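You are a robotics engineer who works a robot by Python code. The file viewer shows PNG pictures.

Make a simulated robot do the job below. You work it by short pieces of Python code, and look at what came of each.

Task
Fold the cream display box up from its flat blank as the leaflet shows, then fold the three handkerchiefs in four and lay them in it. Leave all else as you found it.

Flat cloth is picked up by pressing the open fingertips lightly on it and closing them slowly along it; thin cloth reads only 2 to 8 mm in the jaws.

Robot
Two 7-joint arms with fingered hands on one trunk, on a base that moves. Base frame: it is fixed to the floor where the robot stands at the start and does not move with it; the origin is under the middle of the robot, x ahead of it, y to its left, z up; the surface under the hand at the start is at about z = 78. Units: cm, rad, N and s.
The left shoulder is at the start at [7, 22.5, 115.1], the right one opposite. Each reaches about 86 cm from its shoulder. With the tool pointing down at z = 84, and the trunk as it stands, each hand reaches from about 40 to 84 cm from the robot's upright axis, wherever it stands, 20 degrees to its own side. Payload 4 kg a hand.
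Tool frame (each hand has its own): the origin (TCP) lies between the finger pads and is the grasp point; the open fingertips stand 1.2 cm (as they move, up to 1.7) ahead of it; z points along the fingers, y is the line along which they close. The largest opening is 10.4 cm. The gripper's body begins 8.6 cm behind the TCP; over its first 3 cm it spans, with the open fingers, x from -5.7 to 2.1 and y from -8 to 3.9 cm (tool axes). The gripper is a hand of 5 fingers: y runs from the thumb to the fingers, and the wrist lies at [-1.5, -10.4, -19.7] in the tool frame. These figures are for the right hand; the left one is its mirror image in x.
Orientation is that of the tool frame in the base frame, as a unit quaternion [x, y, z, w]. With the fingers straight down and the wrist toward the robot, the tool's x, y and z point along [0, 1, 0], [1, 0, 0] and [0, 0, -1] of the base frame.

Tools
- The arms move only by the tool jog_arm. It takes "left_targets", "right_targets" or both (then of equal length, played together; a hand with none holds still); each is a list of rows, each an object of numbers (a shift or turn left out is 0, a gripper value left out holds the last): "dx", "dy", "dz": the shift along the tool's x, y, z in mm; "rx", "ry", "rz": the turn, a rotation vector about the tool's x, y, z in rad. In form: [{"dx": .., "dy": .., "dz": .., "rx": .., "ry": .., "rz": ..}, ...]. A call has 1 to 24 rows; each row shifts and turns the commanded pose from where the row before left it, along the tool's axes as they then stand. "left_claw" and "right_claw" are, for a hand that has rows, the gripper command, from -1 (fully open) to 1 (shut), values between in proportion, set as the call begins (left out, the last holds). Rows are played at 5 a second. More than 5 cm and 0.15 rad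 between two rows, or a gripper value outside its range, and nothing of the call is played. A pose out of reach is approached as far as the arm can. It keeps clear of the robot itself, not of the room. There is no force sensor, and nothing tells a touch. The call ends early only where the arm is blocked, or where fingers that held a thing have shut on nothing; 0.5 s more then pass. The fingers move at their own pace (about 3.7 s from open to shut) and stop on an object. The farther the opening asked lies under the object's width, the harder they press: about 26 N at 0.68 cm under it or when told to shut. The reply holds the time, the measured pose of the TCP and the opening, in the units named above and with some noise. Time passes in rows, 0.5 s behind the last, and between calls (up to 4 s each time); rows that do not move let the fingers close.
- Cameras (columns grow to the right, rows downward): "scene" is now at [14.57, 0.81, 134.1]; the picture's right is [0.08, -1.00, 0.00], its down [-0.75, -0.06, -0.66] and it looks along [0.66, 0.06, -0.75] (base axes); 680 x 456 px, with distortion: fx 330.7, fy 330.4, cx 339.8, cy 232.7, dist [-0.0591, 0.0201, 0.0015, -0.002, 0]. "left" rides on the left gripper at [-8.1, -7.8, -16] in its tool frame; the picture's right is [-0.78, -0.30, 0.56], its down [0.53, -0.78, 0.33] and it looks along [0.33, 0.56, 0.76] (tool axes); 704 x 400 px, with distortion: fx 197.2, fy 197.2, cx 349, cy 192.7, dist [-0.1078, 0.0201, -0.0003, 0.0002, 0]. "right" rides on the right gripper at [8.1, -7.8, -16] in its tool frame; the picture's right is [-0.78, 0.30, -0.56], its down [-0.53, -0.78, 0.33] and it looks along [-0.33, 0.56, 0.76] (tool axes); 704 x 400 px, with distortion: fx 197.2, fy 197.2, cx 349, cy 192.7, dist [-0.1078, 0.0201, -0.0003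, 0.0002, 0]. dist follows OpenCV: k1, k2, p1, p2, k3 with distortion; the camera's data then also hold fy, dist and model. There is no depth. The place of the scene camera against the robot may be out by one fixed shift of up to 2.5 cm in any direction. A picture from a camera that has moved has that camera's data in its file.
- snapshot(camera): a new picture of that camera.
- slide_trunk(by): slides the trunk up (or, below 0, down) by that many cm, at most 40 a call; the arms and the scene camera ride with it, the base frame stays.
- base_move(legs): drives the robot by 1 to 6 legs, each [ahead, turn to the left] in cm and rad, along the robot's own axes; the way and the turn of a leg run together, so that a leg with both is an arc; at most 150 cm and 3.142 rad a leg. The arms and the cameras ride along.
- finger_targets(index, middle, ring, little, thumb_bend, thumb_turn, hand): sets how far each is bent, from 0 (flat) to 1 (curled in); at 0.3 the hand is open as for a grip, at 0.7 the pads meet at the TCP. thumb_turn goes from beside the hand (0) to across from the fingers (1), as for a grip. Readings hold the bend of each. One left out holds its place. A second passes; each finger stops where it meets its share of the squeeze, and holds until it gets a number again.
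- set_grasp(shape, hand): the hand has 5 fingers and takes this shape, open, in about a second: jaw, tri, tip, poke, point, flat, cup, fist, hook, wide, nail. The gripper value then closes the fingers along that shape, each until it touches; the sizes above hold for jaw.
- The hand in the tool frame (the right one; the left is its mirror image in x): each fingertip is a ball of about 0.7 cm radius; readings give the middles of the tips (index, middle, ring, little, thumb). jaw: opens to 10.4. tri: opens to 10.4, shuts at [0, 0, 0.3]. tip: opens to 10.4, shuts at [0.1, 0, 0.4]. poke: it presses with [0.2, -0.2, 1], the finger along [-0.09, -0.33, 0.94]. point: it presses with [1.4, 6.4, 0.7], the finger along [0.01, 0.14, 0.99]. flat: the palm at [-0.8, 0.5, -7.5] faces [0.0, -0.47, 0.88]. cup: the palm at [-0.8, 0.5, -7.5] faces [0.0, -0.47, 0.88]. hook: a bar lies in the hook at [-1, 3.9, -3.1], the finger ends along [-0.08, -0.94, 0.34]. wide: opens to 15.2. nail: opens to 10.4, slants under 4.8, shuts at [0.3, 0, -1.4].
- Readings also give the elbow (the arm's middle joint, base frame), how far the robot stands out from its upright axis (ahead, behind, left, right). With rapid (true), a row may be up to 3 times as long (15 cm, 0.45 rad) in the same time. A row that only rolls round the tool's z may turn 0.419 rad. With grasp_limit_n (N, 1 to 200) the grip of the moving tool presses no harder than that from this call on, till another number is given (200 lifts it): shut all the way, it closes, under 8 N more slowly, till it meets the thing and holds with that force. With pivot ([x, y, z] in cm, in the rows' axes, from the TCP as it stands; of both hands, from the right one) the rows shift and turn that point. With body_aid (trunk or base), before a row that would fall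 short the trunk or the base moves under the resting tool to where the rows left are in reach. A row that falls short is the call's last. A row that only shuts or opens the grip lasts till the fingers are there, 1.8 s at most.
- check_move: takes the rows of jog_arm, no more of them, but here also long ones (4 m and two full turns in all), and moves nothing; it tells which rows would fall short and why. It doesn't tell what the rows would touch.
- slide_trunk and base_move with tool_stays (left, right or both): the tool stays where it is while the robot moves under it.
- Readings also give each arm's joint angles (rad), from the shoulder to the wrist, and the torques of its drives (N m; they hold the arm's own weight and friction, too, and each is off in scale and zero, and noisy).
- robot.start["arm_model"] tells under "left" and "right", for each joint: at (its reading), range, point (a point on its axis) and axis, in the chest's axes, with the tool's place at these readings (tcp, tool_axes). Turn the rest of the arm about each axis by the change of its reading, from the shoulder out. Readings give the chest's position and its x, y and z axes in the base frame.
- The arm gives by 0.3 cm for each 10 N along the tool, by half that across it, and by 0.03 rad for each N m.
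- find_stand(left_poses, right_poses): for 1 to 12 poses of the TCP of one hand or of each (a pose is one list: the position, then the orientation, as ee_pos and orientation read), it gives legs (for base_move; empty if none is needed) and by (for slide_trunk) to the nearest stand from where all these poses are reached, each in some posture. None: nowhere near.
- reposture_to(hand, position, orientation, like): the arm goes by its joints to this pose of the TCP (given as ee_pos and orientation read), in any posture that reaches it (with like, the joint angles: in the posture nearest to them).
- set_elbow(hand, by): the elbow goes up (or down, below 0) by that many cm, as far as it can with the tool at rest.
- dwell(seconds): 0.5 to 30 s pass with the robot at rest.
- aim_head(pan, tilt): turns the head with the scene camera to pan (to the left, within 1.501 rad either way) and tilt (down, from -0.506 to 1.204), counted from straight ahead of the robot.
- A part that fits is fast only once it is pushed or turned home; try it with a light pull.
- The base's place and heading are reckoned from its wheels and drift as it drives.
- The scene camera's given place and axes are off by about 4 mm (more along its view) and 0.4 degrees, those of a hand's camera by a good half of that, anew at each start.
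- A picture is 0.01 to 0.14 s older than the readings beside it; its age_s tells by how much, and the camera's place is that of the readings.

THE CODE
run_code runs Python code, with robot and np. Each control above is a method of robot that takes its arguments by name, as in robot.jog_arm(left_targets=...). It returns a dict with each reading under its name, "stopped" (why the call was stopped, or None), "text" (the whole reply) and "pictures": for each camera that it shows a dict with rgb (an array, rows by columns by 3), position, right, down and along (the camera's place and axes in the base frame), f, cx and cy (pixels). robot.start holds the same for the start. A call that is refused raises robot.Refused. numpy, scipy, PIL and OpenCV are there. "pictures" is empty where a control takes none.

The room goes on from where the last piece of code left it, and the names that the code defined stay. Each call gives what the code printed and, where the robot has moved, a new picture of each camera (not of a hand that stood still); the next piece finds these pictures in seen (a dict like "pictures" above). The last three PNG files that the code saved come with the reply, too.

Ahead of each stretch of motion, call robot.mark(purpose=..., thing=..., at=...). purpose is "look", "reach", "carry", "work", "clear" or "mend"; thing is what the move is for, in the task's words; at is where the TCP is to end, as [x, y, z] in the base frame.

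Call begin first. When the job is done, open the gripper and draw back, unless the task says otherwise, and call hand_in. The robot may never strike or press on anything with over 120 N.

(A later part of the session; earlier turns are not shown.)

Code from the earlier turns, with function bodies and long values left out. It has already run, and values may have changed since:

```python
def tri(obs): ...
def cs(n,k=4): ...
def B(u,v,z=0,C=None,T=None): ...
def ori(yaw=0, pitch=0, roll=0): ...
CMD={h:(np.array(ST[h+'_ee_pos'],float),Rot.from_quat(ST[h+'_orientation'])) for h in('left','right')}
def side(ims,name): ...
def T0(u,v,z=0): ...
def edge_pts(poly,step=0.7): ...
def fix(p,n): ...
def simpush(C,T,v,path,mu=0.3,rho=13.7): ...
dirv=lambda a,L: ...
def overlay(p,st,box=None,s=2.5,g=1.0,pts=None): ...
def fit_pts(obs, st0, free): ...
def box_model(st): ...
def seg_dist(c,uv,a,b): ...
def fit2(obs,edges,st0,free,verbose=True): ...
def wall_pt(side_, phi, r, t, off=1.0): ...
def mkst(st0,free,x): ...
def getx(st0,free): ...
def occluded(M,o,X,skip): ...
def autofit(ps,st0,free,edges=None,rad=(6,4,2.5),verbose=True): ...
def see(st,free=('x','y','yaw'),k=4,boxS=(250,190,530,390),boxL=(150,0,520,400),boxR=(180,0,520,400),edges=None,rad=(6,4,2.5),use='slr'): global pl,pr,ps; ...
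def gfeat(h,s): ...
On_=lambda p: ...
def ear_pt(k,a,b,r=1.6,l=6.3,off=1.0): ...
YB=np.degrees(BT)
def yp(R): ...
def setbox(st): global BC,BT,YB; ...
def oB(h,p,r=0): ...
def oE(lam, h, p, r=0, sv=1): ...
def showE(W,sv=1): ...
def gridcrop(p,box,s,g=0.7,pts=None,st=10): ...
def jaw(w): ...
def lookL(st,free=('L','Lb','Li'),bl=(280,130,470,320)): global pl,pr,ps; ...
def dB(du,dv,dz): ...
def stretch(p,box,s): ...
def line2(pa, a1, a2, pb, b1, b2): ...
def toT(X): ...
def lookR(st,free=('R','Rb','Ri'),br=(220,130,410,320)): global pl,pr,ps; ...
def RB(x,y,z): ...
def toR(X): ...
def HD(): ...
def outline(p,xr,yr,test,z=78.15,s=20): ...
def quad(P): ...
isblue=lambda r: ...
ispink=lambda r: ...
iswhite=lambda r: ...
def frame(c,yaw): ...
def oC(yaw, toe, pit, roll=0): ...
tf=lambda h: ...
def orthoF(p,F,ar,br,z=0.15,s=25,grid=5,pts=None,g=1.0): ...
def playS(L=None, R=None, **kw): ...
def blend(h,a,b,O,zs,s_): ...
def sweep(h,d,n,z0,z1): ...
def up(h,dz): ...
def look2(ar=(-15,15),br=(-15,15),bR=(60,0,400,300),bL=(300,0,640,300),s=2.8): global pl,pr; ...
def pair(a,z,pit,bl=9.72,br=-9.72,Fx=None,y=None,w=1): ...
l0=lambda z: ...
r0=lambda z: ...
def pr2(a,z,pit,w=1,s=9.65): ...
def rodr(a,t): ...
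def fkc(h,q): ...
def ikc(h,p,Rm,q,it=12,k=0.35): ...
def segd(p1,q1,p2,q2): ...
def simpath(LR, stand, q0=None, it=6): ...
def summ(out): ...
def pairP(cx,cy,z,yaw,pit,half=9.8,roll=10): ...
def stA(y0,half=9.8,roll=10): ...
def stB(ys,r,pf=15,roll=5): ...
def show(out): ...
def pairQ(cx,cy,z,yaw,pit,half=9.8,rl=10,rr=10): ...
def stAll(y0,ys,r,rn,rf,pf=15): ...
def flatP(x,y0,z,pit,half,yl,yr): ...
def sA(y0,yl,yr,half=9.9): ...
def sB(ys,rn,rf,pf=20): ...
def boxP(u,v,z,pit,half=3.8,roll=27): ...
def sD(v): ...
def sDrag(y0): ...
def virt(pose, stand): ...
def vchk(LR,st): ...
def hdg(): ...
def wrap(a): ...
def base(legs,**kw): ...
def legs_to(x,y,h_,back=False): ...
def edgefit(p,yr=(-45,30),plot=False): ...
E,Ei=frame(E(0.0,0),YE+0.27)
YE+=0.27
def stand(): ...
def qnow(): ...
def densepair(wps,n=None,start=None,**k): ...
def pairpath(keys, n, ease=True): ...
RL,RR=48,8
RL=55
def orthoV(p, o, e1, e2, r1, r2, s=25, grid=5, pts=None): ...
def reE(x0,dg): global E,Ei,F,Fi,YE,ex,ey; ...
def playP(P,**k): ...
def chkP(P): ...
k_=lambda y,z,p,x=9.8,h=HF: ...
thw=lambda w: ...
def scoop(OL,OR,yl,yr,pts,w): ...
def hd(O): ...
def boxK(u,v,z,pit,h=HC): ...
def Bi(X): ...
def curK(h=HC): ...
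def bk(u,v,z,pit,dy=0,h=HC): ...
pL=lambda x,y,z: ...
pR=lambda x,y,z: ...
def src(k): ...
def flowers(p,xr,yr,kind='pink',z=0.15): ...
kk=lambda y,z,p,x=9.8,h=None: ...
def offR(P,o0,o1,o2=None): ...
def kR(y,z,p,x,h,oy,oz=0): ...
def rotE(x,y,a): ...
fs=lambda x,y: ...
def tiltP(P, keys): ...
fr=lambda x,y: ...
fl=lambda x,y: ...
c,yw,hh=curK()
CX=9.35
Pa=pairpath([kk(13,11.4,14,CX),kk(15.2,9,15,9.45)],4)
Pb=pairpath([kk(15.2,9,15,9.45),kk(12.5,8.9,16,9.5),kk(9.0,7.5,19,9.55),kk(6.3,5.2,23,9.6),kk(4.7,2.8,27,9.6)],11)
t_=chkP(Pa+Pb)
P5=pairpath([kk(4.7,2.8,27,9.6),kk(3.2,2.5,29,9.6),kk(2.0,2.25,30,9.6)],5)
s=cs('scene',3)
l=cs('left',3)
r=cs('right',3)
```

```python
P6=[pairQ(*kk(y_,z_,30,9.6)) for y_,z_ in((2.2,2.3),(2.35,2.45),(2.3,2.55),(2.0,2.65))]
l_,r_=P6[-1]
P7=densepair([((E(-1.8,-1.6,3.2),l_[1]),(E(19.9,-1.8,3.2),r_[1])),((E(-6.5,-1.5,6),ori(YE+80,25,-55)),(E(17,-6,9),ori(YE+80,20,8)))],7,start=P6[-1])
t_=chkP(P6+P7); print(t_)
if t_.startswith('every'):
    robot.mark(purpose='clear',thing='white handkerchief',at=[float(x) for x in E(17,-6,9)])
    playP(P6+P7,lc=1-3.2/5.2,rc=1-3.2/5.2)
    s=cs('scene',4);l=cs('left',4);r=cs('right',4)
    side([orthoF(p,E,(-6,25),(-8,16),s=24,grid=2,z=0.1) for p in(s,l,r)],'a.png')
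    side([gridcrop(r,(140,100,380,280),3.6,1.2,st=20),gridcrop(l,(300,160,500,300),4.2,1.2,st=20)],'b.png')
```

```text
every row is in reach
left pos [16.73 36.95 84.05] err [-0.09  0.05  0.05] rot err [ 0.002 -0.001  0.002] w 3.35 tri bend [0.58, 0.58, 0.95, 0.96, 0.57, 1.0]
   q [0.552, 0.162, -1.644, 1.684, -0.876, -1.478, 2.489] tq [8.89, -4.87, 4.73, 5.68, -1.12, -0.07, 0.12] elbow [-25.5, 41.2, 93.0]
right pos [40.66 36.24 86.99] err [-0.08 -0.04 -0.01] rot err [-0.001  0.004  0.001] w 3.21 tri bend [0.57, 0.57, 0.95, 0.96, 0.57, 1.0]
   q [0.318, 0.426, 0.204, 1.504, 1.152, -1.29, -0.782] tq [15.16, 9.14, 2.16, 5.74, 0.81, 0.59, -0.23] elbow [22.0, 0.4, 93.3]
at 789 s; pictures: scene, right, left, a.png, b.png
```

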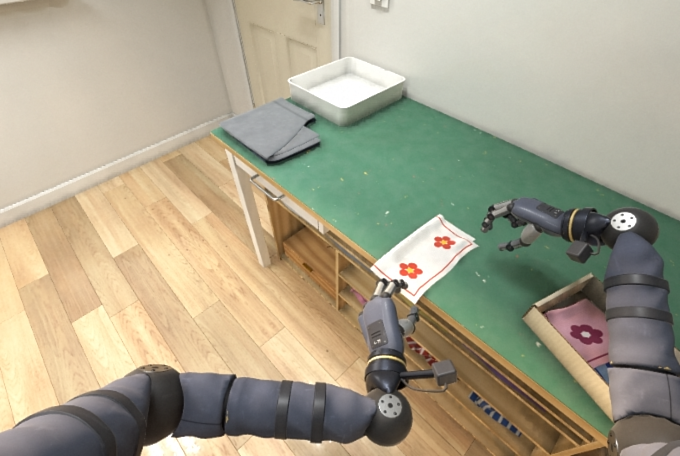

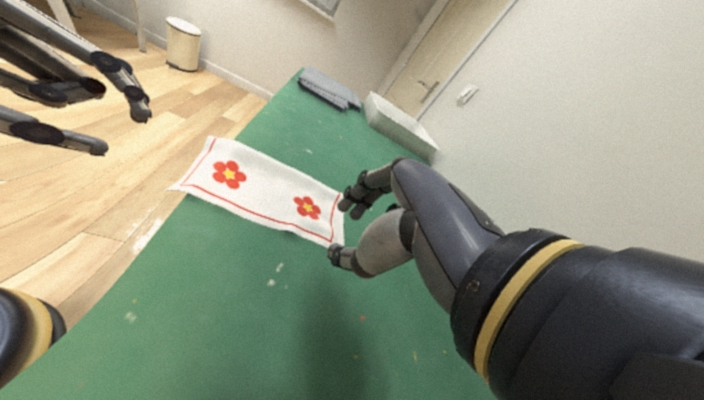

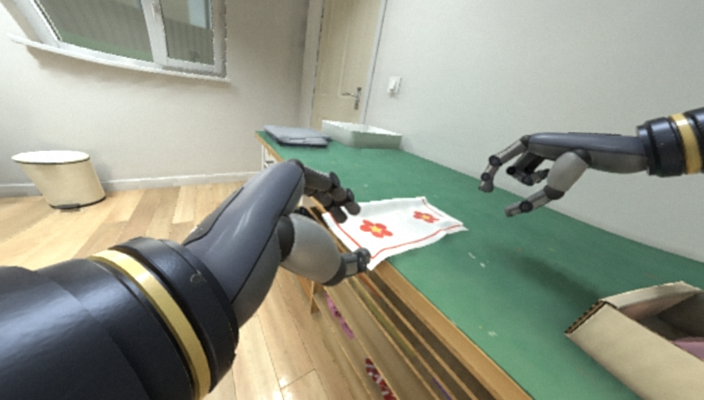

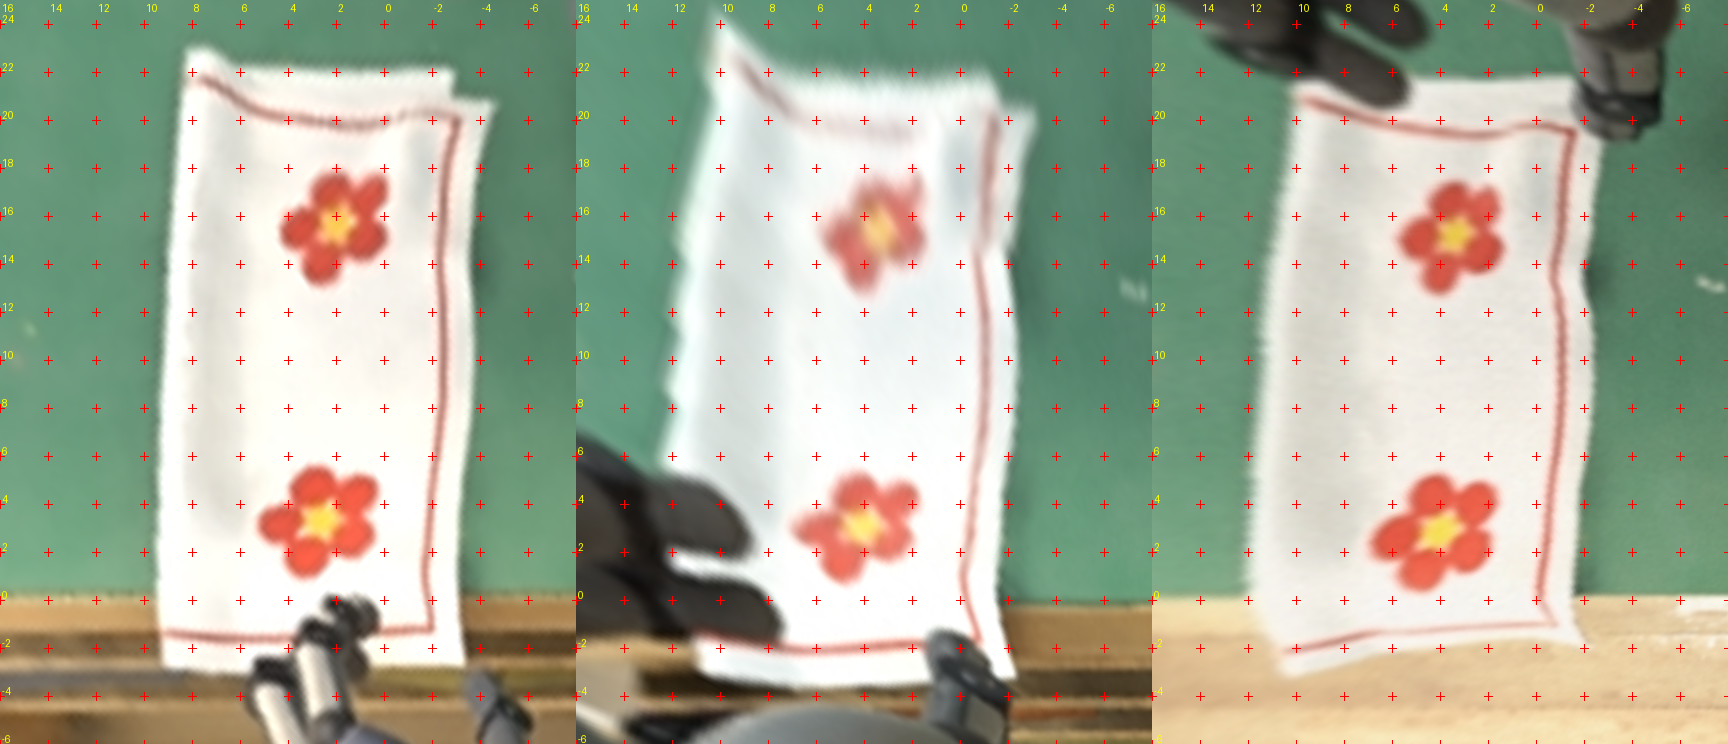

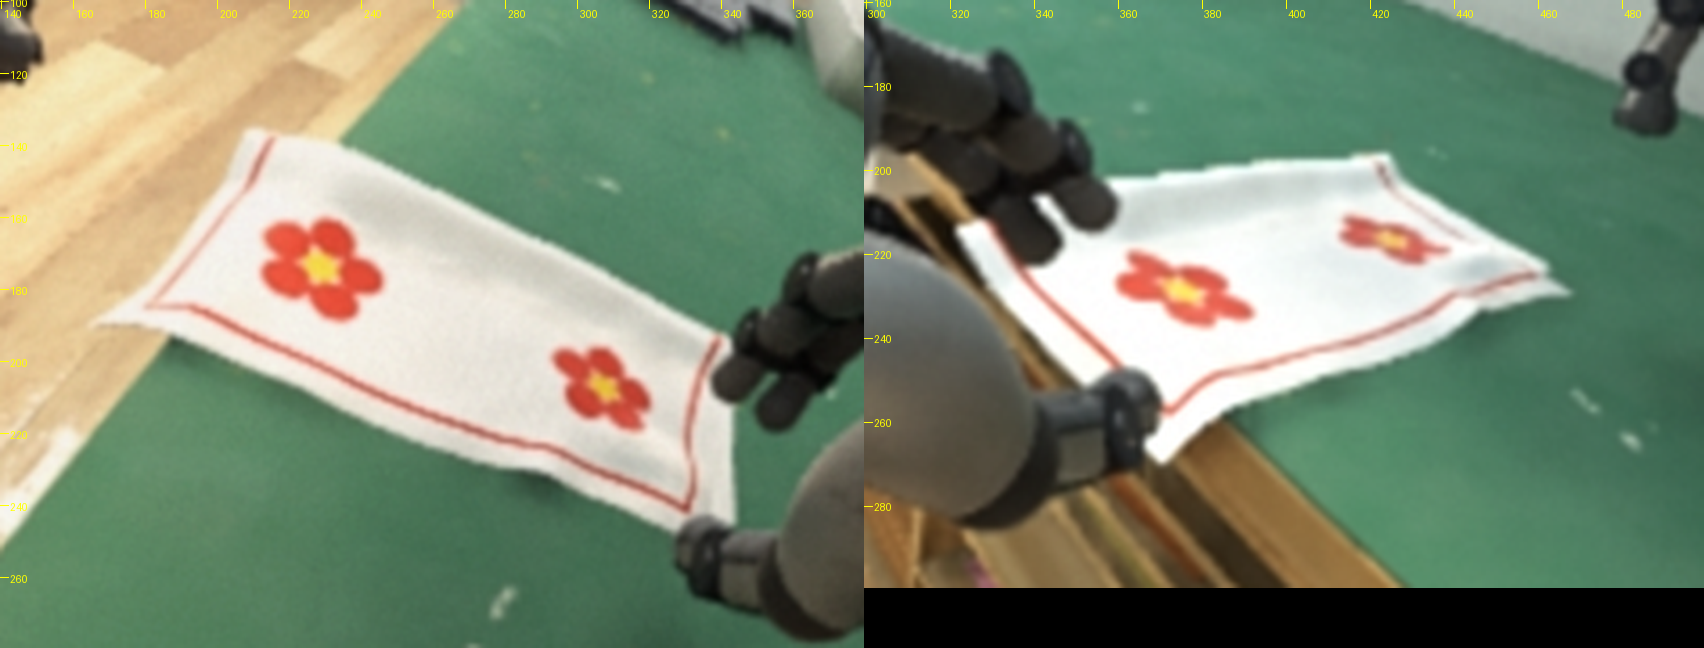

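```python
OLc=ori(YE-24,55,0);ORc=ori(YE+32,55,0)
wps=[((E(-8.5,6,7),ori(YE+35,40,-35)),(E(10,-6.5,10),ori(YE+66,25,5))),((E(-8.8,10.5,4),ori(YE-5,50,-10)),(E(-3,-5.5,8),ori(YE+45,40,0))),((E(-7.2,10.9,0),OLc),(E(-7.0,-2.5,0),ORc))]
P=densepair(wps); t_=chkP(P); print(len(P),t_,summ(simpath(P,stand(),q0=qnow(),it=5)))
if t_.startswith('every'):
    robot.mark(purpose='reach',thing='white handkerchief',at=[float(x) for x in E(-1.1,1.1,1.0)])
    playP(P,lc=1-5.0/5.2,rc=1-5.0/5.2)
    print(tf('left'),tf('right'))
    s=cs('scene',4);l=cs('left',4);r=cs('right',4)
    side([gridcrop(r,(250,140,380,270),6.6,1.3,st=10),gridcrop(l,(320,140,450,270),6.6,1.3,st=10)],'b.png')
```

```text
16 every row is in reach {'err': np.float64(0.23), 'mg': np.float64(0.24), 'arm': np.float64(31.0), 'trunk': np.float64(23.6), 'tab': np.float64(13.2)}
left pos [13.99 49.07 77.99] err [-0.12  0.05 -0.01] rot err [-0.003 -0.005 -0.   ] w 4.97 tri bend [0.51, 0.51, 0.95, 0.96, 0.51, 1.0]
   q [0.332, 0.223, -0.529, 1.087, -0.925, 0.906, 1.183] tq [11.12, 0.61, 3.32, 7.13, 0.9, 0.42, 0.2] elbow [-30.8, 38.9, 91.0]
right pos [16.38 35.8  78.01] err [-0.11 -0.03  0.01] rot err [0.003 0.001 0.002] w 4.91 tri bend [0.5, 0.5, 0.95, 0.96, 0.51, 1.0]
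   q [-0.26, 0.213, -0.719, 1.695, -1.768, -1.004, 1.848] tq [3.6, -1.0, -0.61, 6.37, -1.09, -0.08, -0.21] elbow [4.8, -9.6, 89.2]
[[ -5.74   9.28   2.38]
 [ -5.04  10.98   2.48]
 [-10.87  15.33   2.67]
 [-10.89  16.65   2.88]
 [ -8.84  11.61  -2.84]] [[ -5.74  -0.61   2.41]
 [ -4.86  -2.15   2.46]
 [-10.    -7.24   2.6 ]
 [ -9.78  -8.57   2.87]
 [ -8.54  -3.33  -2.87]]
at 795 s; pictures: scene, right, left, b.png
```

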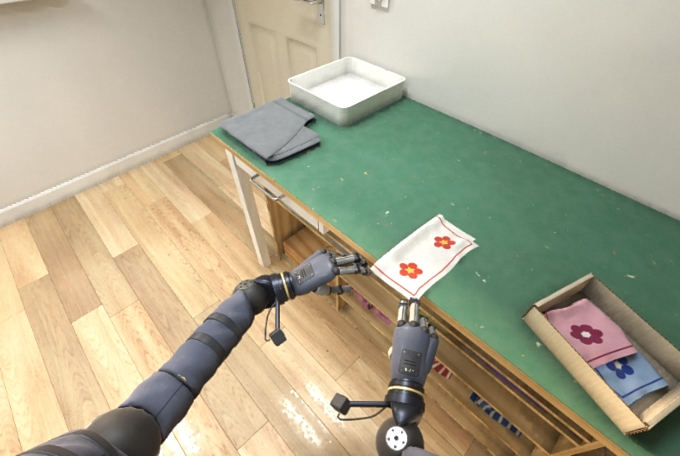

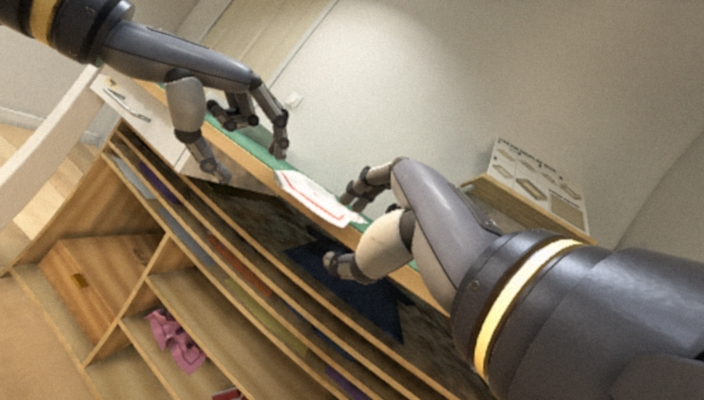

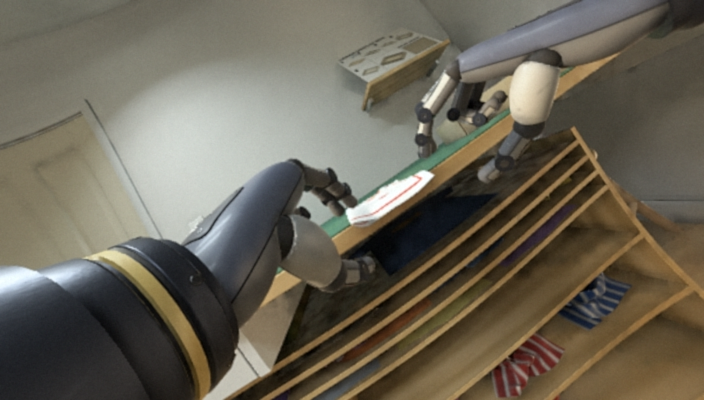

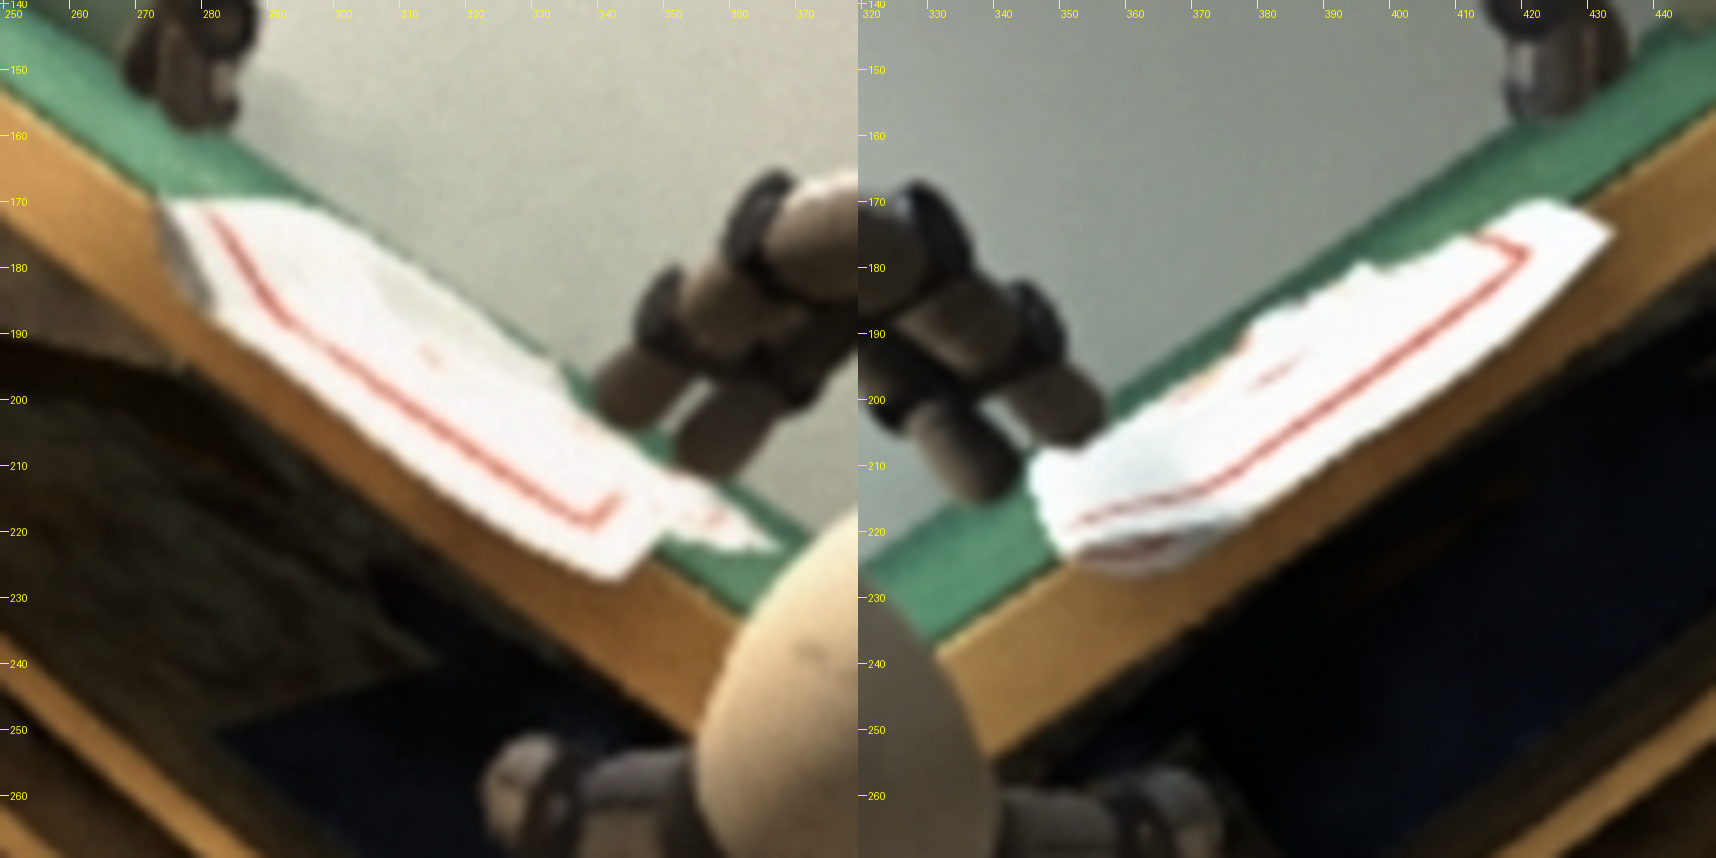

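```python
fr=lambda x,y:(250+x/6.6-.5,140+y/6.6-.5); fl=lambda x,y:(320+(x-858)/6.6-.5,140+y/6.6-.5)
for nm,a,b in [('top corner',(618,584),(1617,233)),('line',(597,526),(1528,252)),('fold',(160,203),(1065,560))]:
    X,e=tri([(r,fr(*a)),(l,fl(*b))]); print(nm,Ei(X).round(2),e)
```

```text
top corner [-2.57 -1.67 -0.84] [array([ 0., -0.]), array([0., 0.])]
line [-1.31 -0.49 -0.32] [array([ 0.1, -0.1]), array([0.1, 0.1])]
fold [-2.88 10.62  0.04] [array([ 0.2, -0.3]), array([0.3, 0.4])]
at 795 s; pictures: none, as the robot has not moved
```

```python
W=4.9
pts=[(-7.5,-2.75),(-5.6,-2.7),(-3.7,-2.55),(-2.3,-2.3),(-1.7,-1.8),(-1.5,-1.2)]
P=scoop(OLc,ORc,8.5,0.85,pts,W)
fin=(E(-0.65,8.35,1.3),OLc),(E(-0.75,1.0,1.2),ORc)
P2=[tuple((P[-1][k][0]+(fin[k][0]-P[-1][k][0])*min(1,(i+1)/9),fin[k][1]) for k in(0,1)) for i in range(10)]
t_=chkP(P+P2);print(t_)
if t_.startswith('every'):
    playP(P,quiet=True)
    l=cs('left',1);r=cs('right',1)
    side([gridcrop(r,(220,120,420,300),4.2,1.1,st=20),gridcrop(l,(280,120,480,300),4.2,1.1,st=20)],'a.png')
    playP(P2,lc=1,rc=1)
    print(tf('left'),tf('right'))
    l=cs('left',3);r=cs('right',3)
    side([gridcrop(r,(220,120,420,300),4.2,1.1,st=20),gridcrop(l,(280,120,480,300),4.2,1.1,st=20)],'b.png')
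```

```text
every row is in reach
left pos [20.85 47.6  79.4 ] err [-0.14  0.03  0.1 ] rot err [-0.003 -0.003  0.002] w 0.0 tri bend [0.7, 0.7, 0.95, 0.96, 0.7, 1.0]
   q [0.442, 0.093, -0.581, 0.963, -0.949, 0.834, 1.178] tq [12.36, -2.38, 2.8, 6.55, 0.85, 0.47, 0.12] elbow [-25.3, 39.1, 92.0]
right pos [22.04 40.23 79.24] err [-0.05 -0.07  0.04] rot err [0.003 0.001 0.002] w 0.0 tri bend [0.7, 0.7, 0.96, 0.98, 0.7, 1.0]
   q [-0.096, 0.241, -0.688, 1.644, -1.606, -0.942, 1.791] tq [6.38, 1.02, -0.14, 5.71, -0.79, 0.09, -0.22] elbow [8.6, -5.8, 88.7]
[[-0.92  7.29  1.26]
 [ 0.26  8.89  1.41]
 [-4.34 12.76  4.09]
 [-4.37 14.07  4.31]
 [-1.13  8.5   0.23]] [[-1.08  2.03  1.02]
 [ 0.13  0.69  1.22]
 [-3.77 -3.88  3.94]
 [-3.64 -5.21  4.2 ]
 [-1.12  0.86  0.21]]
at 800 s; pictures: scene, right, left, a.png, b.png
```

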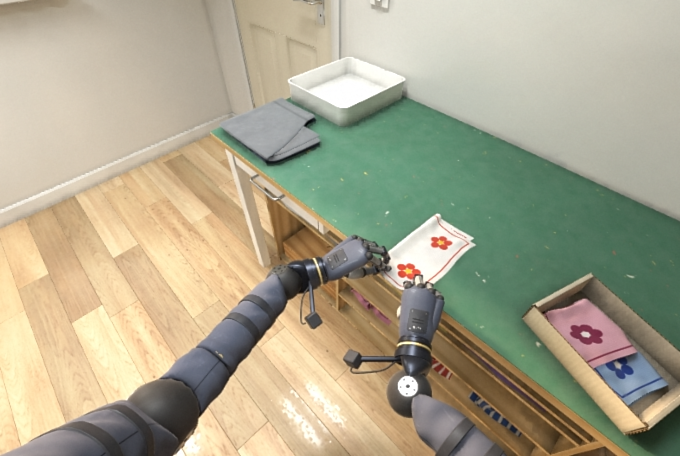

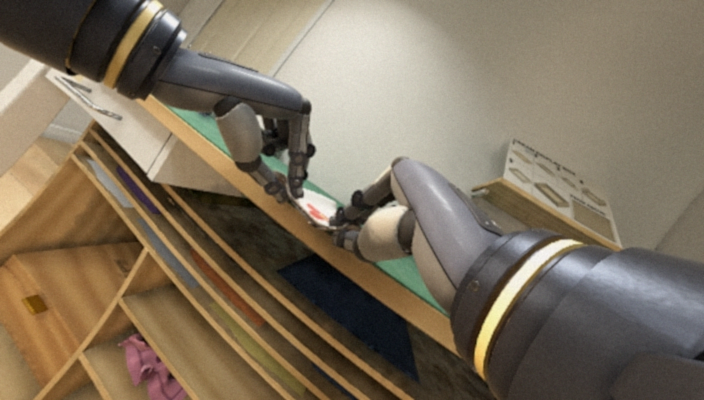

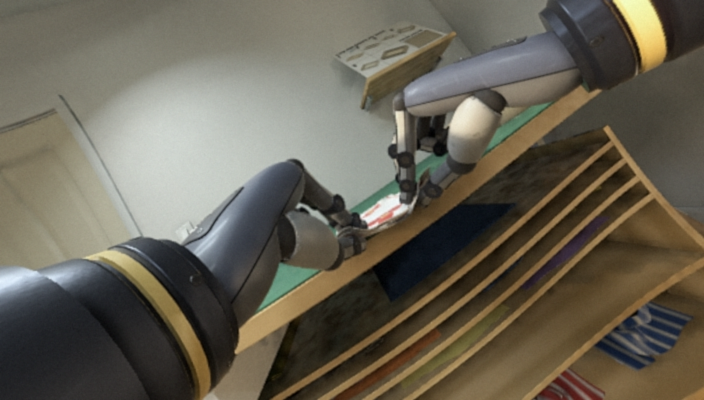

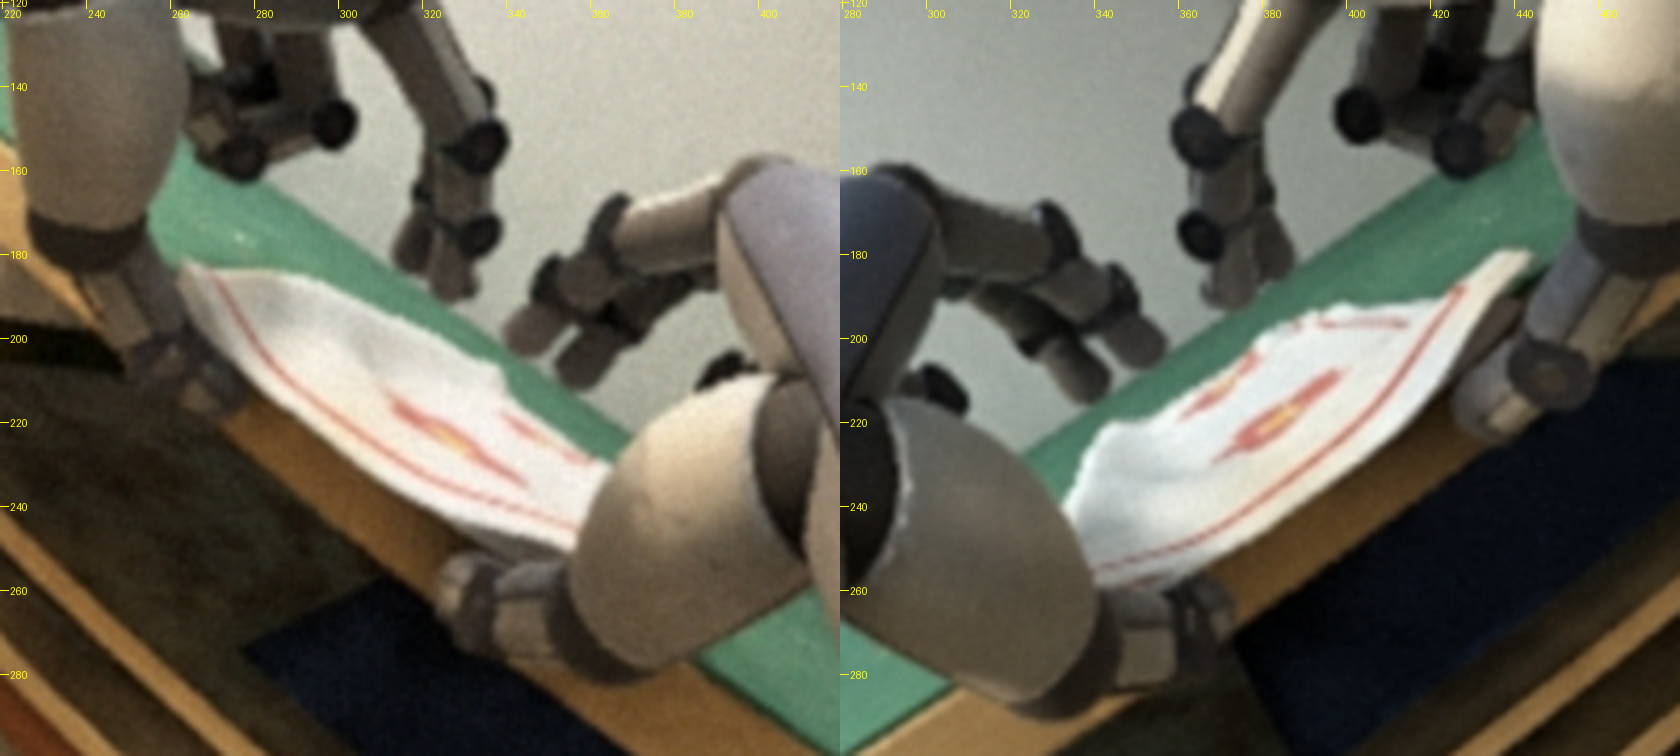

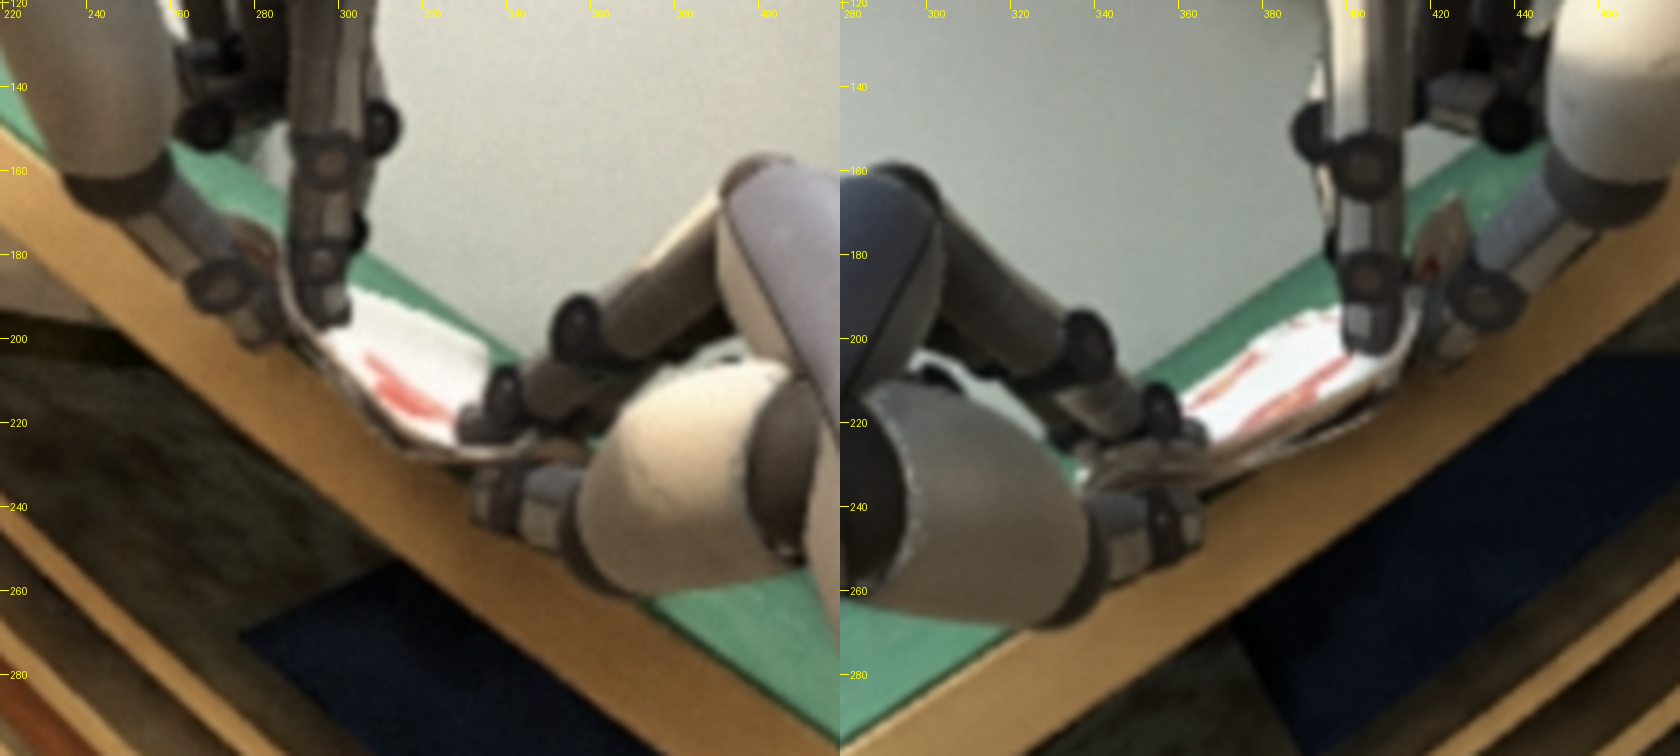

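```python
H3=3.85; VW=-1.5
st=stand(); bc=Ei(B(-5.2,VW,0)); print(st,bc,Ei(B(0,0,0)))
dth=-44
pre=rotE(bc[0],bc[1],-dth); yw=YB-YE-dth
wps=[((E(0.2,8.4,7),ori(YE-16,46,-11)),(E(0.2,0.95,7),ori(YE+23,45,13))),pairQ(2.5,5.2,18,8,28,3.78,25,29),pairQ(pre[0],pre[1],31,yw,8,H3,27,29)]
P=densepair(wps,18); print([round(float(np.linalg.norm(p[0][0]-p[1][0])),2) for p in P])
t_=chkP(P); print(t_,pre,yw,summ(simpath(P,st,q0=qnow(),it=5)))
dmax=max(np.linalg.norm(p[0][0]-p[1][0]) for p in P)
if t_.startswith('every') and dmax<7.85:
    robot.mark(purpose='carry',thing='white handkerchief',at=[float(x) for x in B(-5.2,VW-H3,31)])
    playP(P)
    l=cs('left',1);r=cs('right',1);s=cs('scene',1)
    side([gridcrop(r,(180,140,420,380),2.4,1,st=20),gridcrop(l,(280,140,520,380),2.4,1,st=20),gridcrop(s,(260,100,500,340),2.4,1,st=20)],'b.png')
```

```text
(np.float64(-46.08363384054489), np.float64(-25.735325149955806), np.float64(45.38404701235477), 121.06) [  8.26338396 -33.29962615   0.        ] [ 13.65672869 -33.74888403   0.        ]
[7.37, 7.41, 7.48, 7.54, 7.59, 7.61, 7.62, 7.62, 7.61, 7.56, 7.49, 7.47, 7.48, 7.52, 7.58, 7.65, 7.69, 7.7]
every row is in reach [-1.7350559   6.57598291] 23.147520243130963 {'err': np.float64(0.19), 'mg': np.float64(0.2), 'arm': np.float64(24.8), 'trunk': np.float64(31.0), 'tab': np.float64(12.1)}
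left pos [ 18.01  48.95 109.05] err [-0.13  0.06  0.05] rot err [-0.001 -0.007  0.002] w 0.0 tri bend [0.7, 0.72, 1.0, 1.0, 0.7, 1.0]
   q [2.347, 0.204, -2.506, 1.803, 0.227, -0.044, 2.786] tq [14.98, 1.57, 4.44, -5.27, 0.04, -0.61, 0.11] elbow [-23.1, 48.3, 142.8]
right pos [ 22.23  42.28 108.97] err [-0.05 -0.11 -0.03] rot err [0.005 0.001 0.002] w 0.0 tri bend [0.7, 0.71, 1.0, 1.0, 0.7, 1.0]
   q [0.641, 0.225, -0.305, 2.288, 0.23, -1.909, 1.018] tq [14.68, 1.47, 2.18, 2.1, -0.75, 0.77, -0.35] elbow [21.71, 12.4, 96.3]
at 805 s; pictures: scene, right, left, b.png
```

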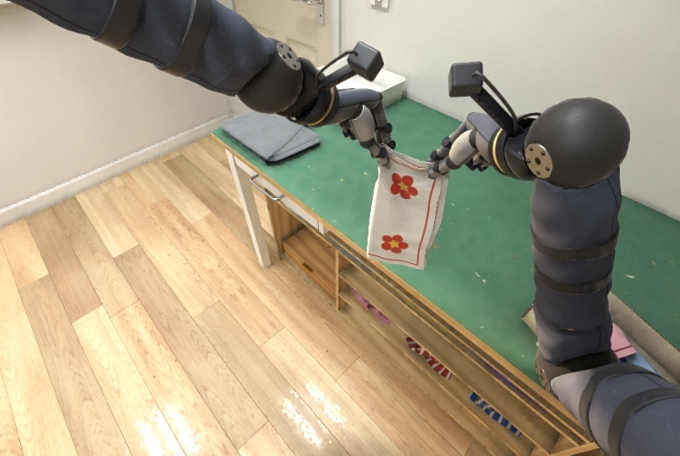

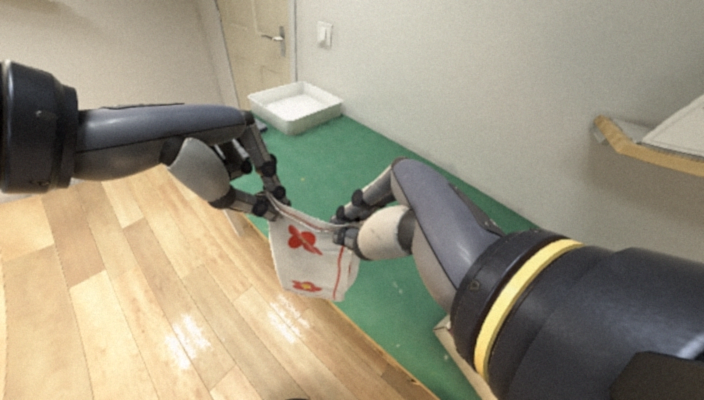

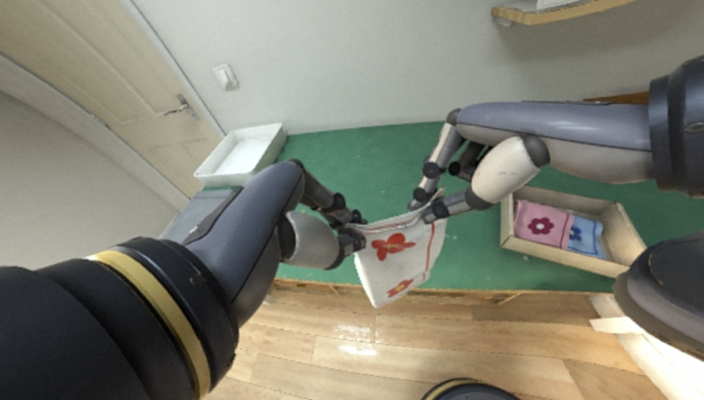

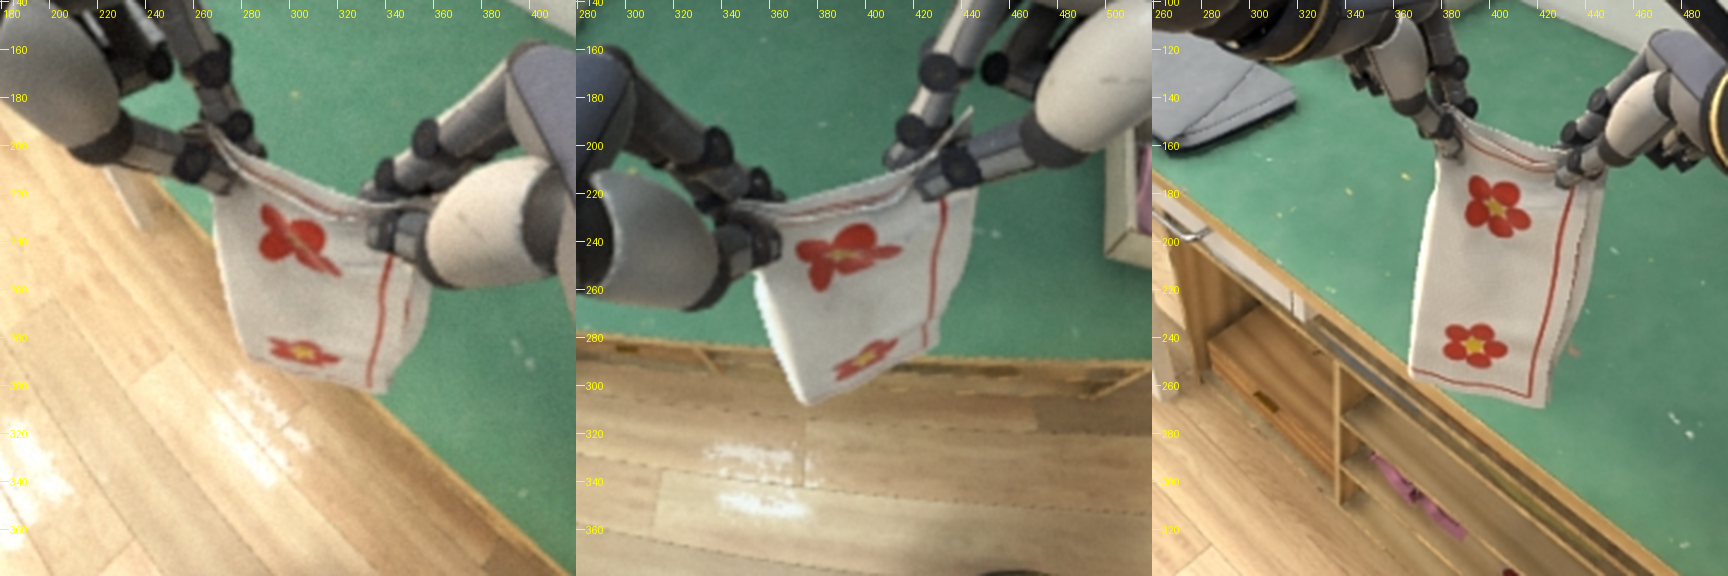

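```python
base([[0,np.radians(-42.3)]])
cs('scene',4);s=cs('scene',4);l=cs('left',4);r=cs('right',4)
for p in(s,l,r): print(edgefit(p,(-60,10)))
print(Bi(CMD['left'][0]).round(1),Bi(CMD['right'][0]).round(1))
side([orthoF(p,B,(-14,14),(-16,16),z=5.5,s=18,grid=2) for p in(s,l,r)],'a.png')
side([gridcrop(s,(325,135,465,305),4.6,1,st=10),gridcrop(r,(235,180,395,330),3.8,1,st=10),gridcrop(l,(315,170,475,330),3.6,1,st=10)],'b.png')
```

```text
base in E [-46.3 -25.6] heading 2.7 None
{'x0': np.float64(0.33), 'deg': -0.62, 'n': 138, 'sd': np.float64(0.02), 'y': (np.float64(-59.0), np.float64(9.0))}
{'x0': np.float64(0.53), 'deg': -0.5, 'n': 79, 'sd': np.float64(0.03), 'y': (np.float64(-52.0), np.float64(-13.0))}
{'x0': np.float64(0.53), 'deg': -0.49, 'n': 130, 'sd': np.float64(0.03), 'y': (np.float64(-55.0), np.float64(9.0))}
[-5.8  3.8 31. ] [-5.5 -4.1 31. ]
at 810 s; pictures: scene, right, left, a.png, b.png
```

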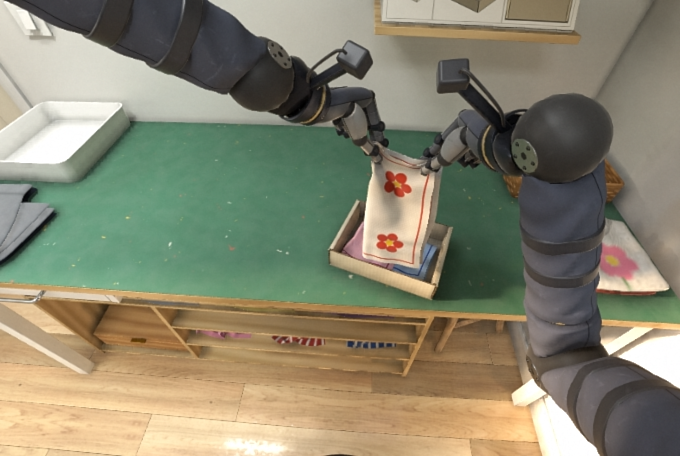

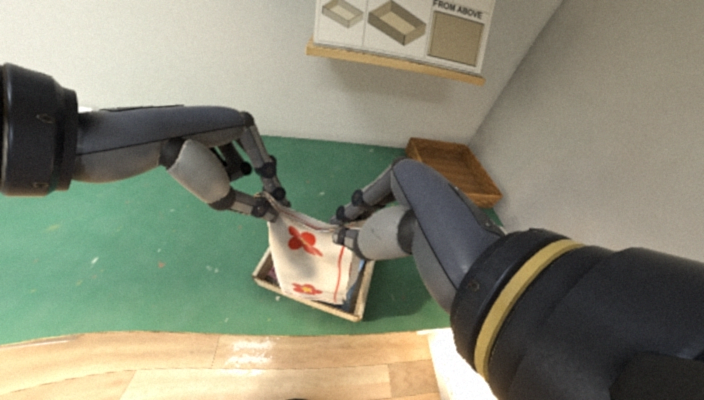

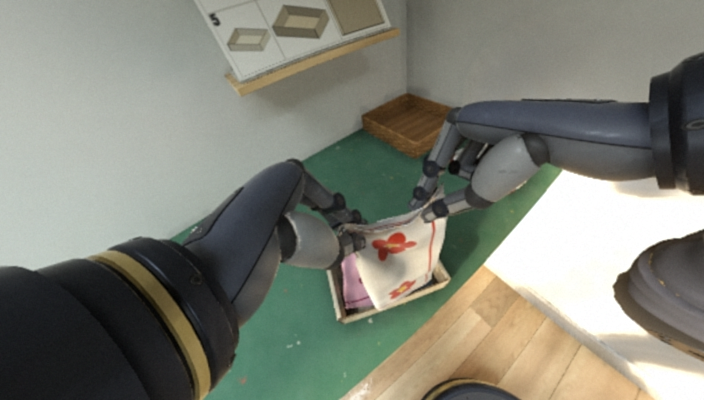

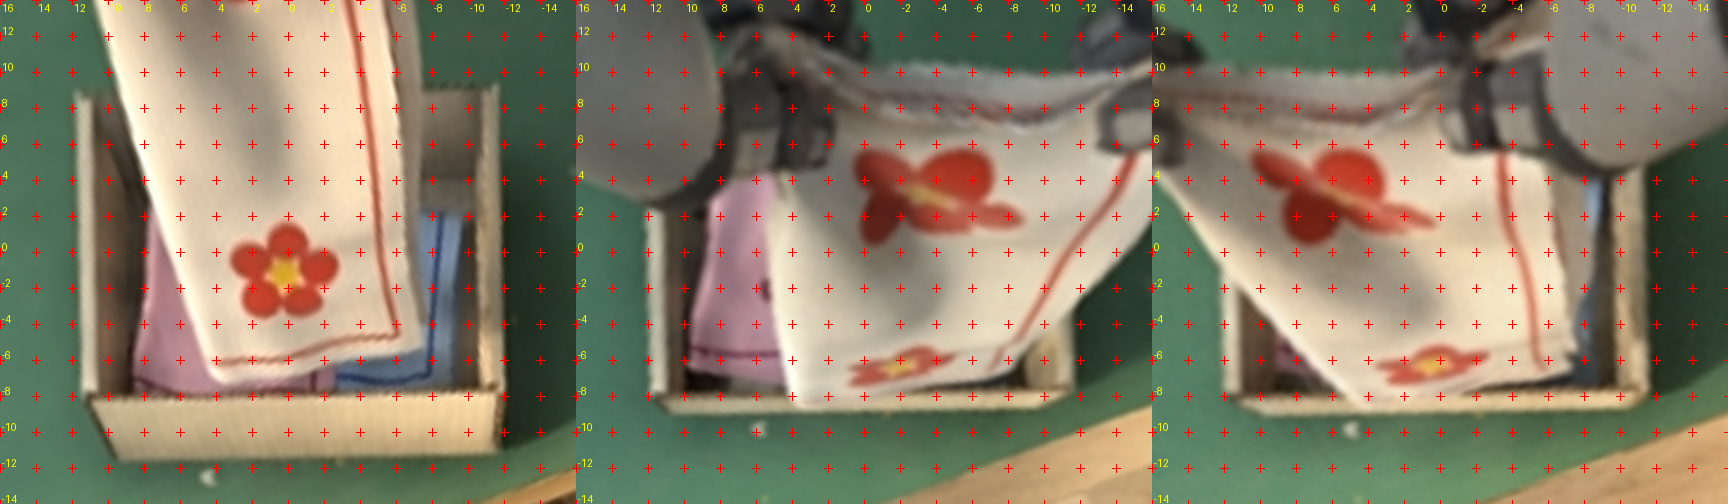

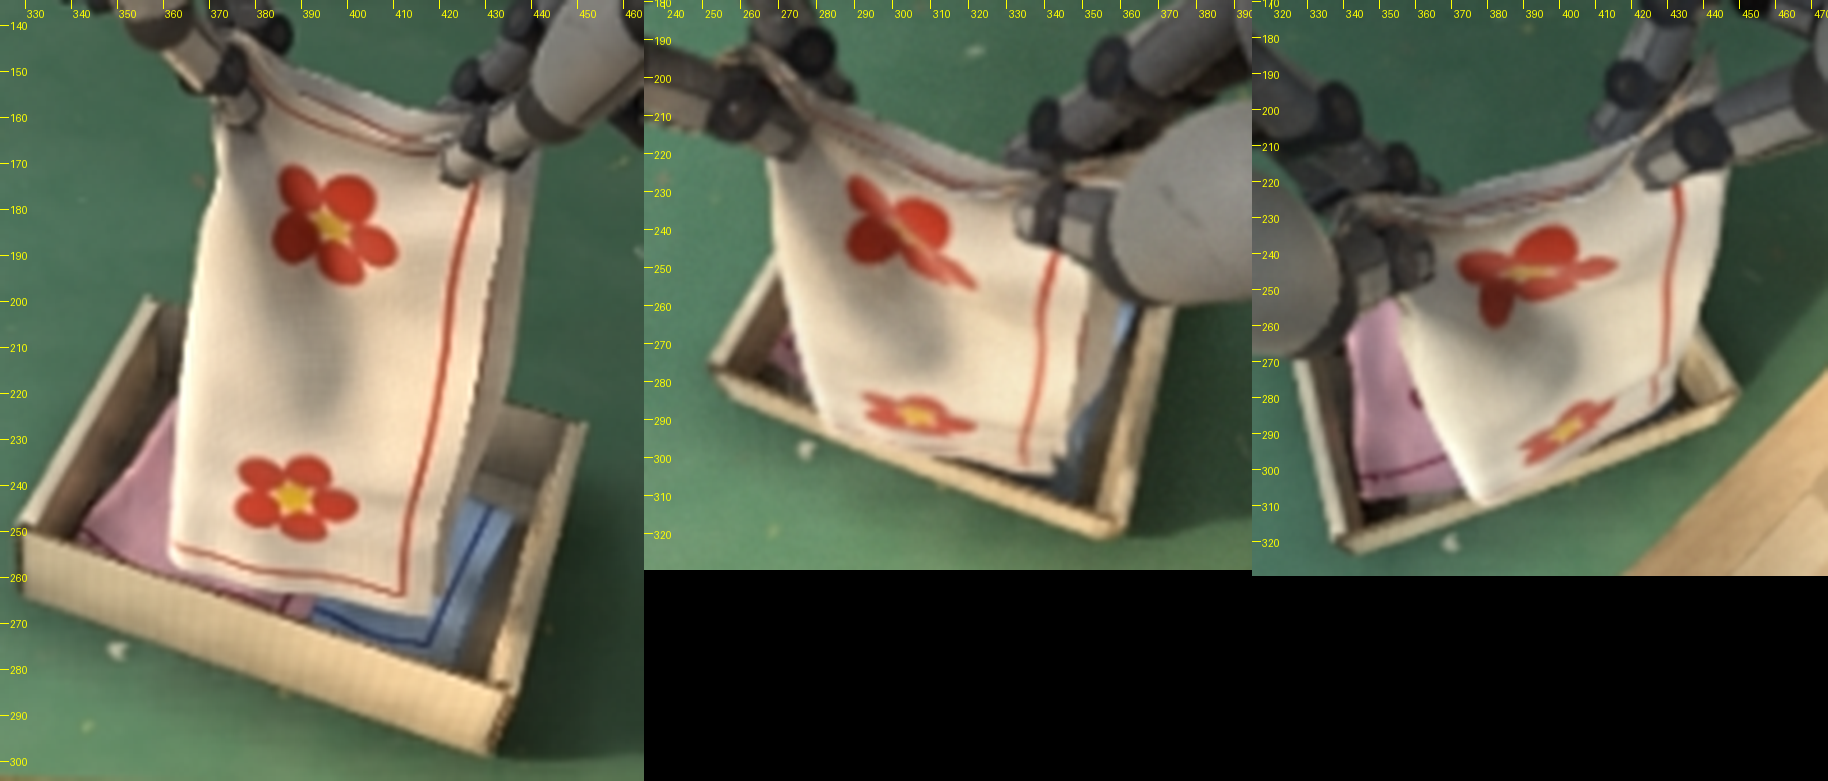

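```python
reE(0.53,-0.5)
fs=lambda x,y:(325+x/4.6-.5,135+y/4.6-.5); fr=lambda x,y:(235+(x-644)/3.8-.5,180+y/3.8-.5); fl=lambda x,y:(315+(x-1252)/3.6-.5,170+y/3.6-.5)
for nm,a,b,c_ in [('up flower',(329,227),(900,232),(1528,272)),('low flower',(293,497),(917,414),(1567,430)),('open corner',(431,617),(1052,474),(1672,397)),('open line',(404,595),(1025,465),(1654,402)),('closed corner',(172,563),(830,430),(1481,506))]:
    X,e=tri([(r,fr(*b)),(l,fl(*c_))]); X2,e2=tri([(s,fs(*a)),(r,fr(*b)),(l,fl(*c_))]); print(nm,Bi(X).round(2),Bi(X2).round(2),e2)
X,e=tri([(s,fs(84,535)),(l,fl(1362,479))]); print('pink line left',Bi(X).round(1),e)
X,e=tri([(s,fs(22,522)),(r,fr(712,363)),(l,fl(1335,540))]); print('box NL',Bi(X).round(1),e)
X,e=tri([(s,fs(518,694)),(r,fr(1128,525)),(l,fl(1738,392))]); print('box NR',Bi(X).round(1),e)
```

```text
up flower [-6.78  0.11 27.46] [-6.37 -0.03 26.46] [array([-2. , -1.3]), array([3. , 1.5]), array([-0.1,  0.4])]
low flower [-8.41 -0.8  14.77] [-8.23 -0.91 14.  ] [array([-1.1, -0.4]), array([1. , 0.9]), array([-0.1, -0.5])]
open corner [-7.41 -7.07  9.17] [-7.13 -7.38  7.98] [array([-1.2, -0.3]), array([1.2, 0.7]), array([-0.2, -0.3])]
open line [-7.76 -5.71 10.81] [-7.41 -6.05  9.22] [array([-1.3, -0.5]), array([1.7, 0.5]), array([-0.3,  0.2])]
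closed corner [-9.    3.73  7.89] [-9.01  3.62  8.05] [array([-0.9, -0.2]), array([0.4, 0.1]), array([ 0.5, -0.3])]
pink line left [-4.3  9.9  1.2] [array([-1.2, -0.1]), array([ 1. , -0.7])]
box NL [-8.  11.4  5.8] [array([-1.3, -0.5]), array([0.5, 0.4]), array([ 0.8, -0.6])]
box NR [ -7.5 -11.8   5.1] [array([-1.4,  0.2]), array([0.5, 0. ]), array([ 0.6, -0.7])]
at 810 s; pictures: none, as the robot has not moved
```

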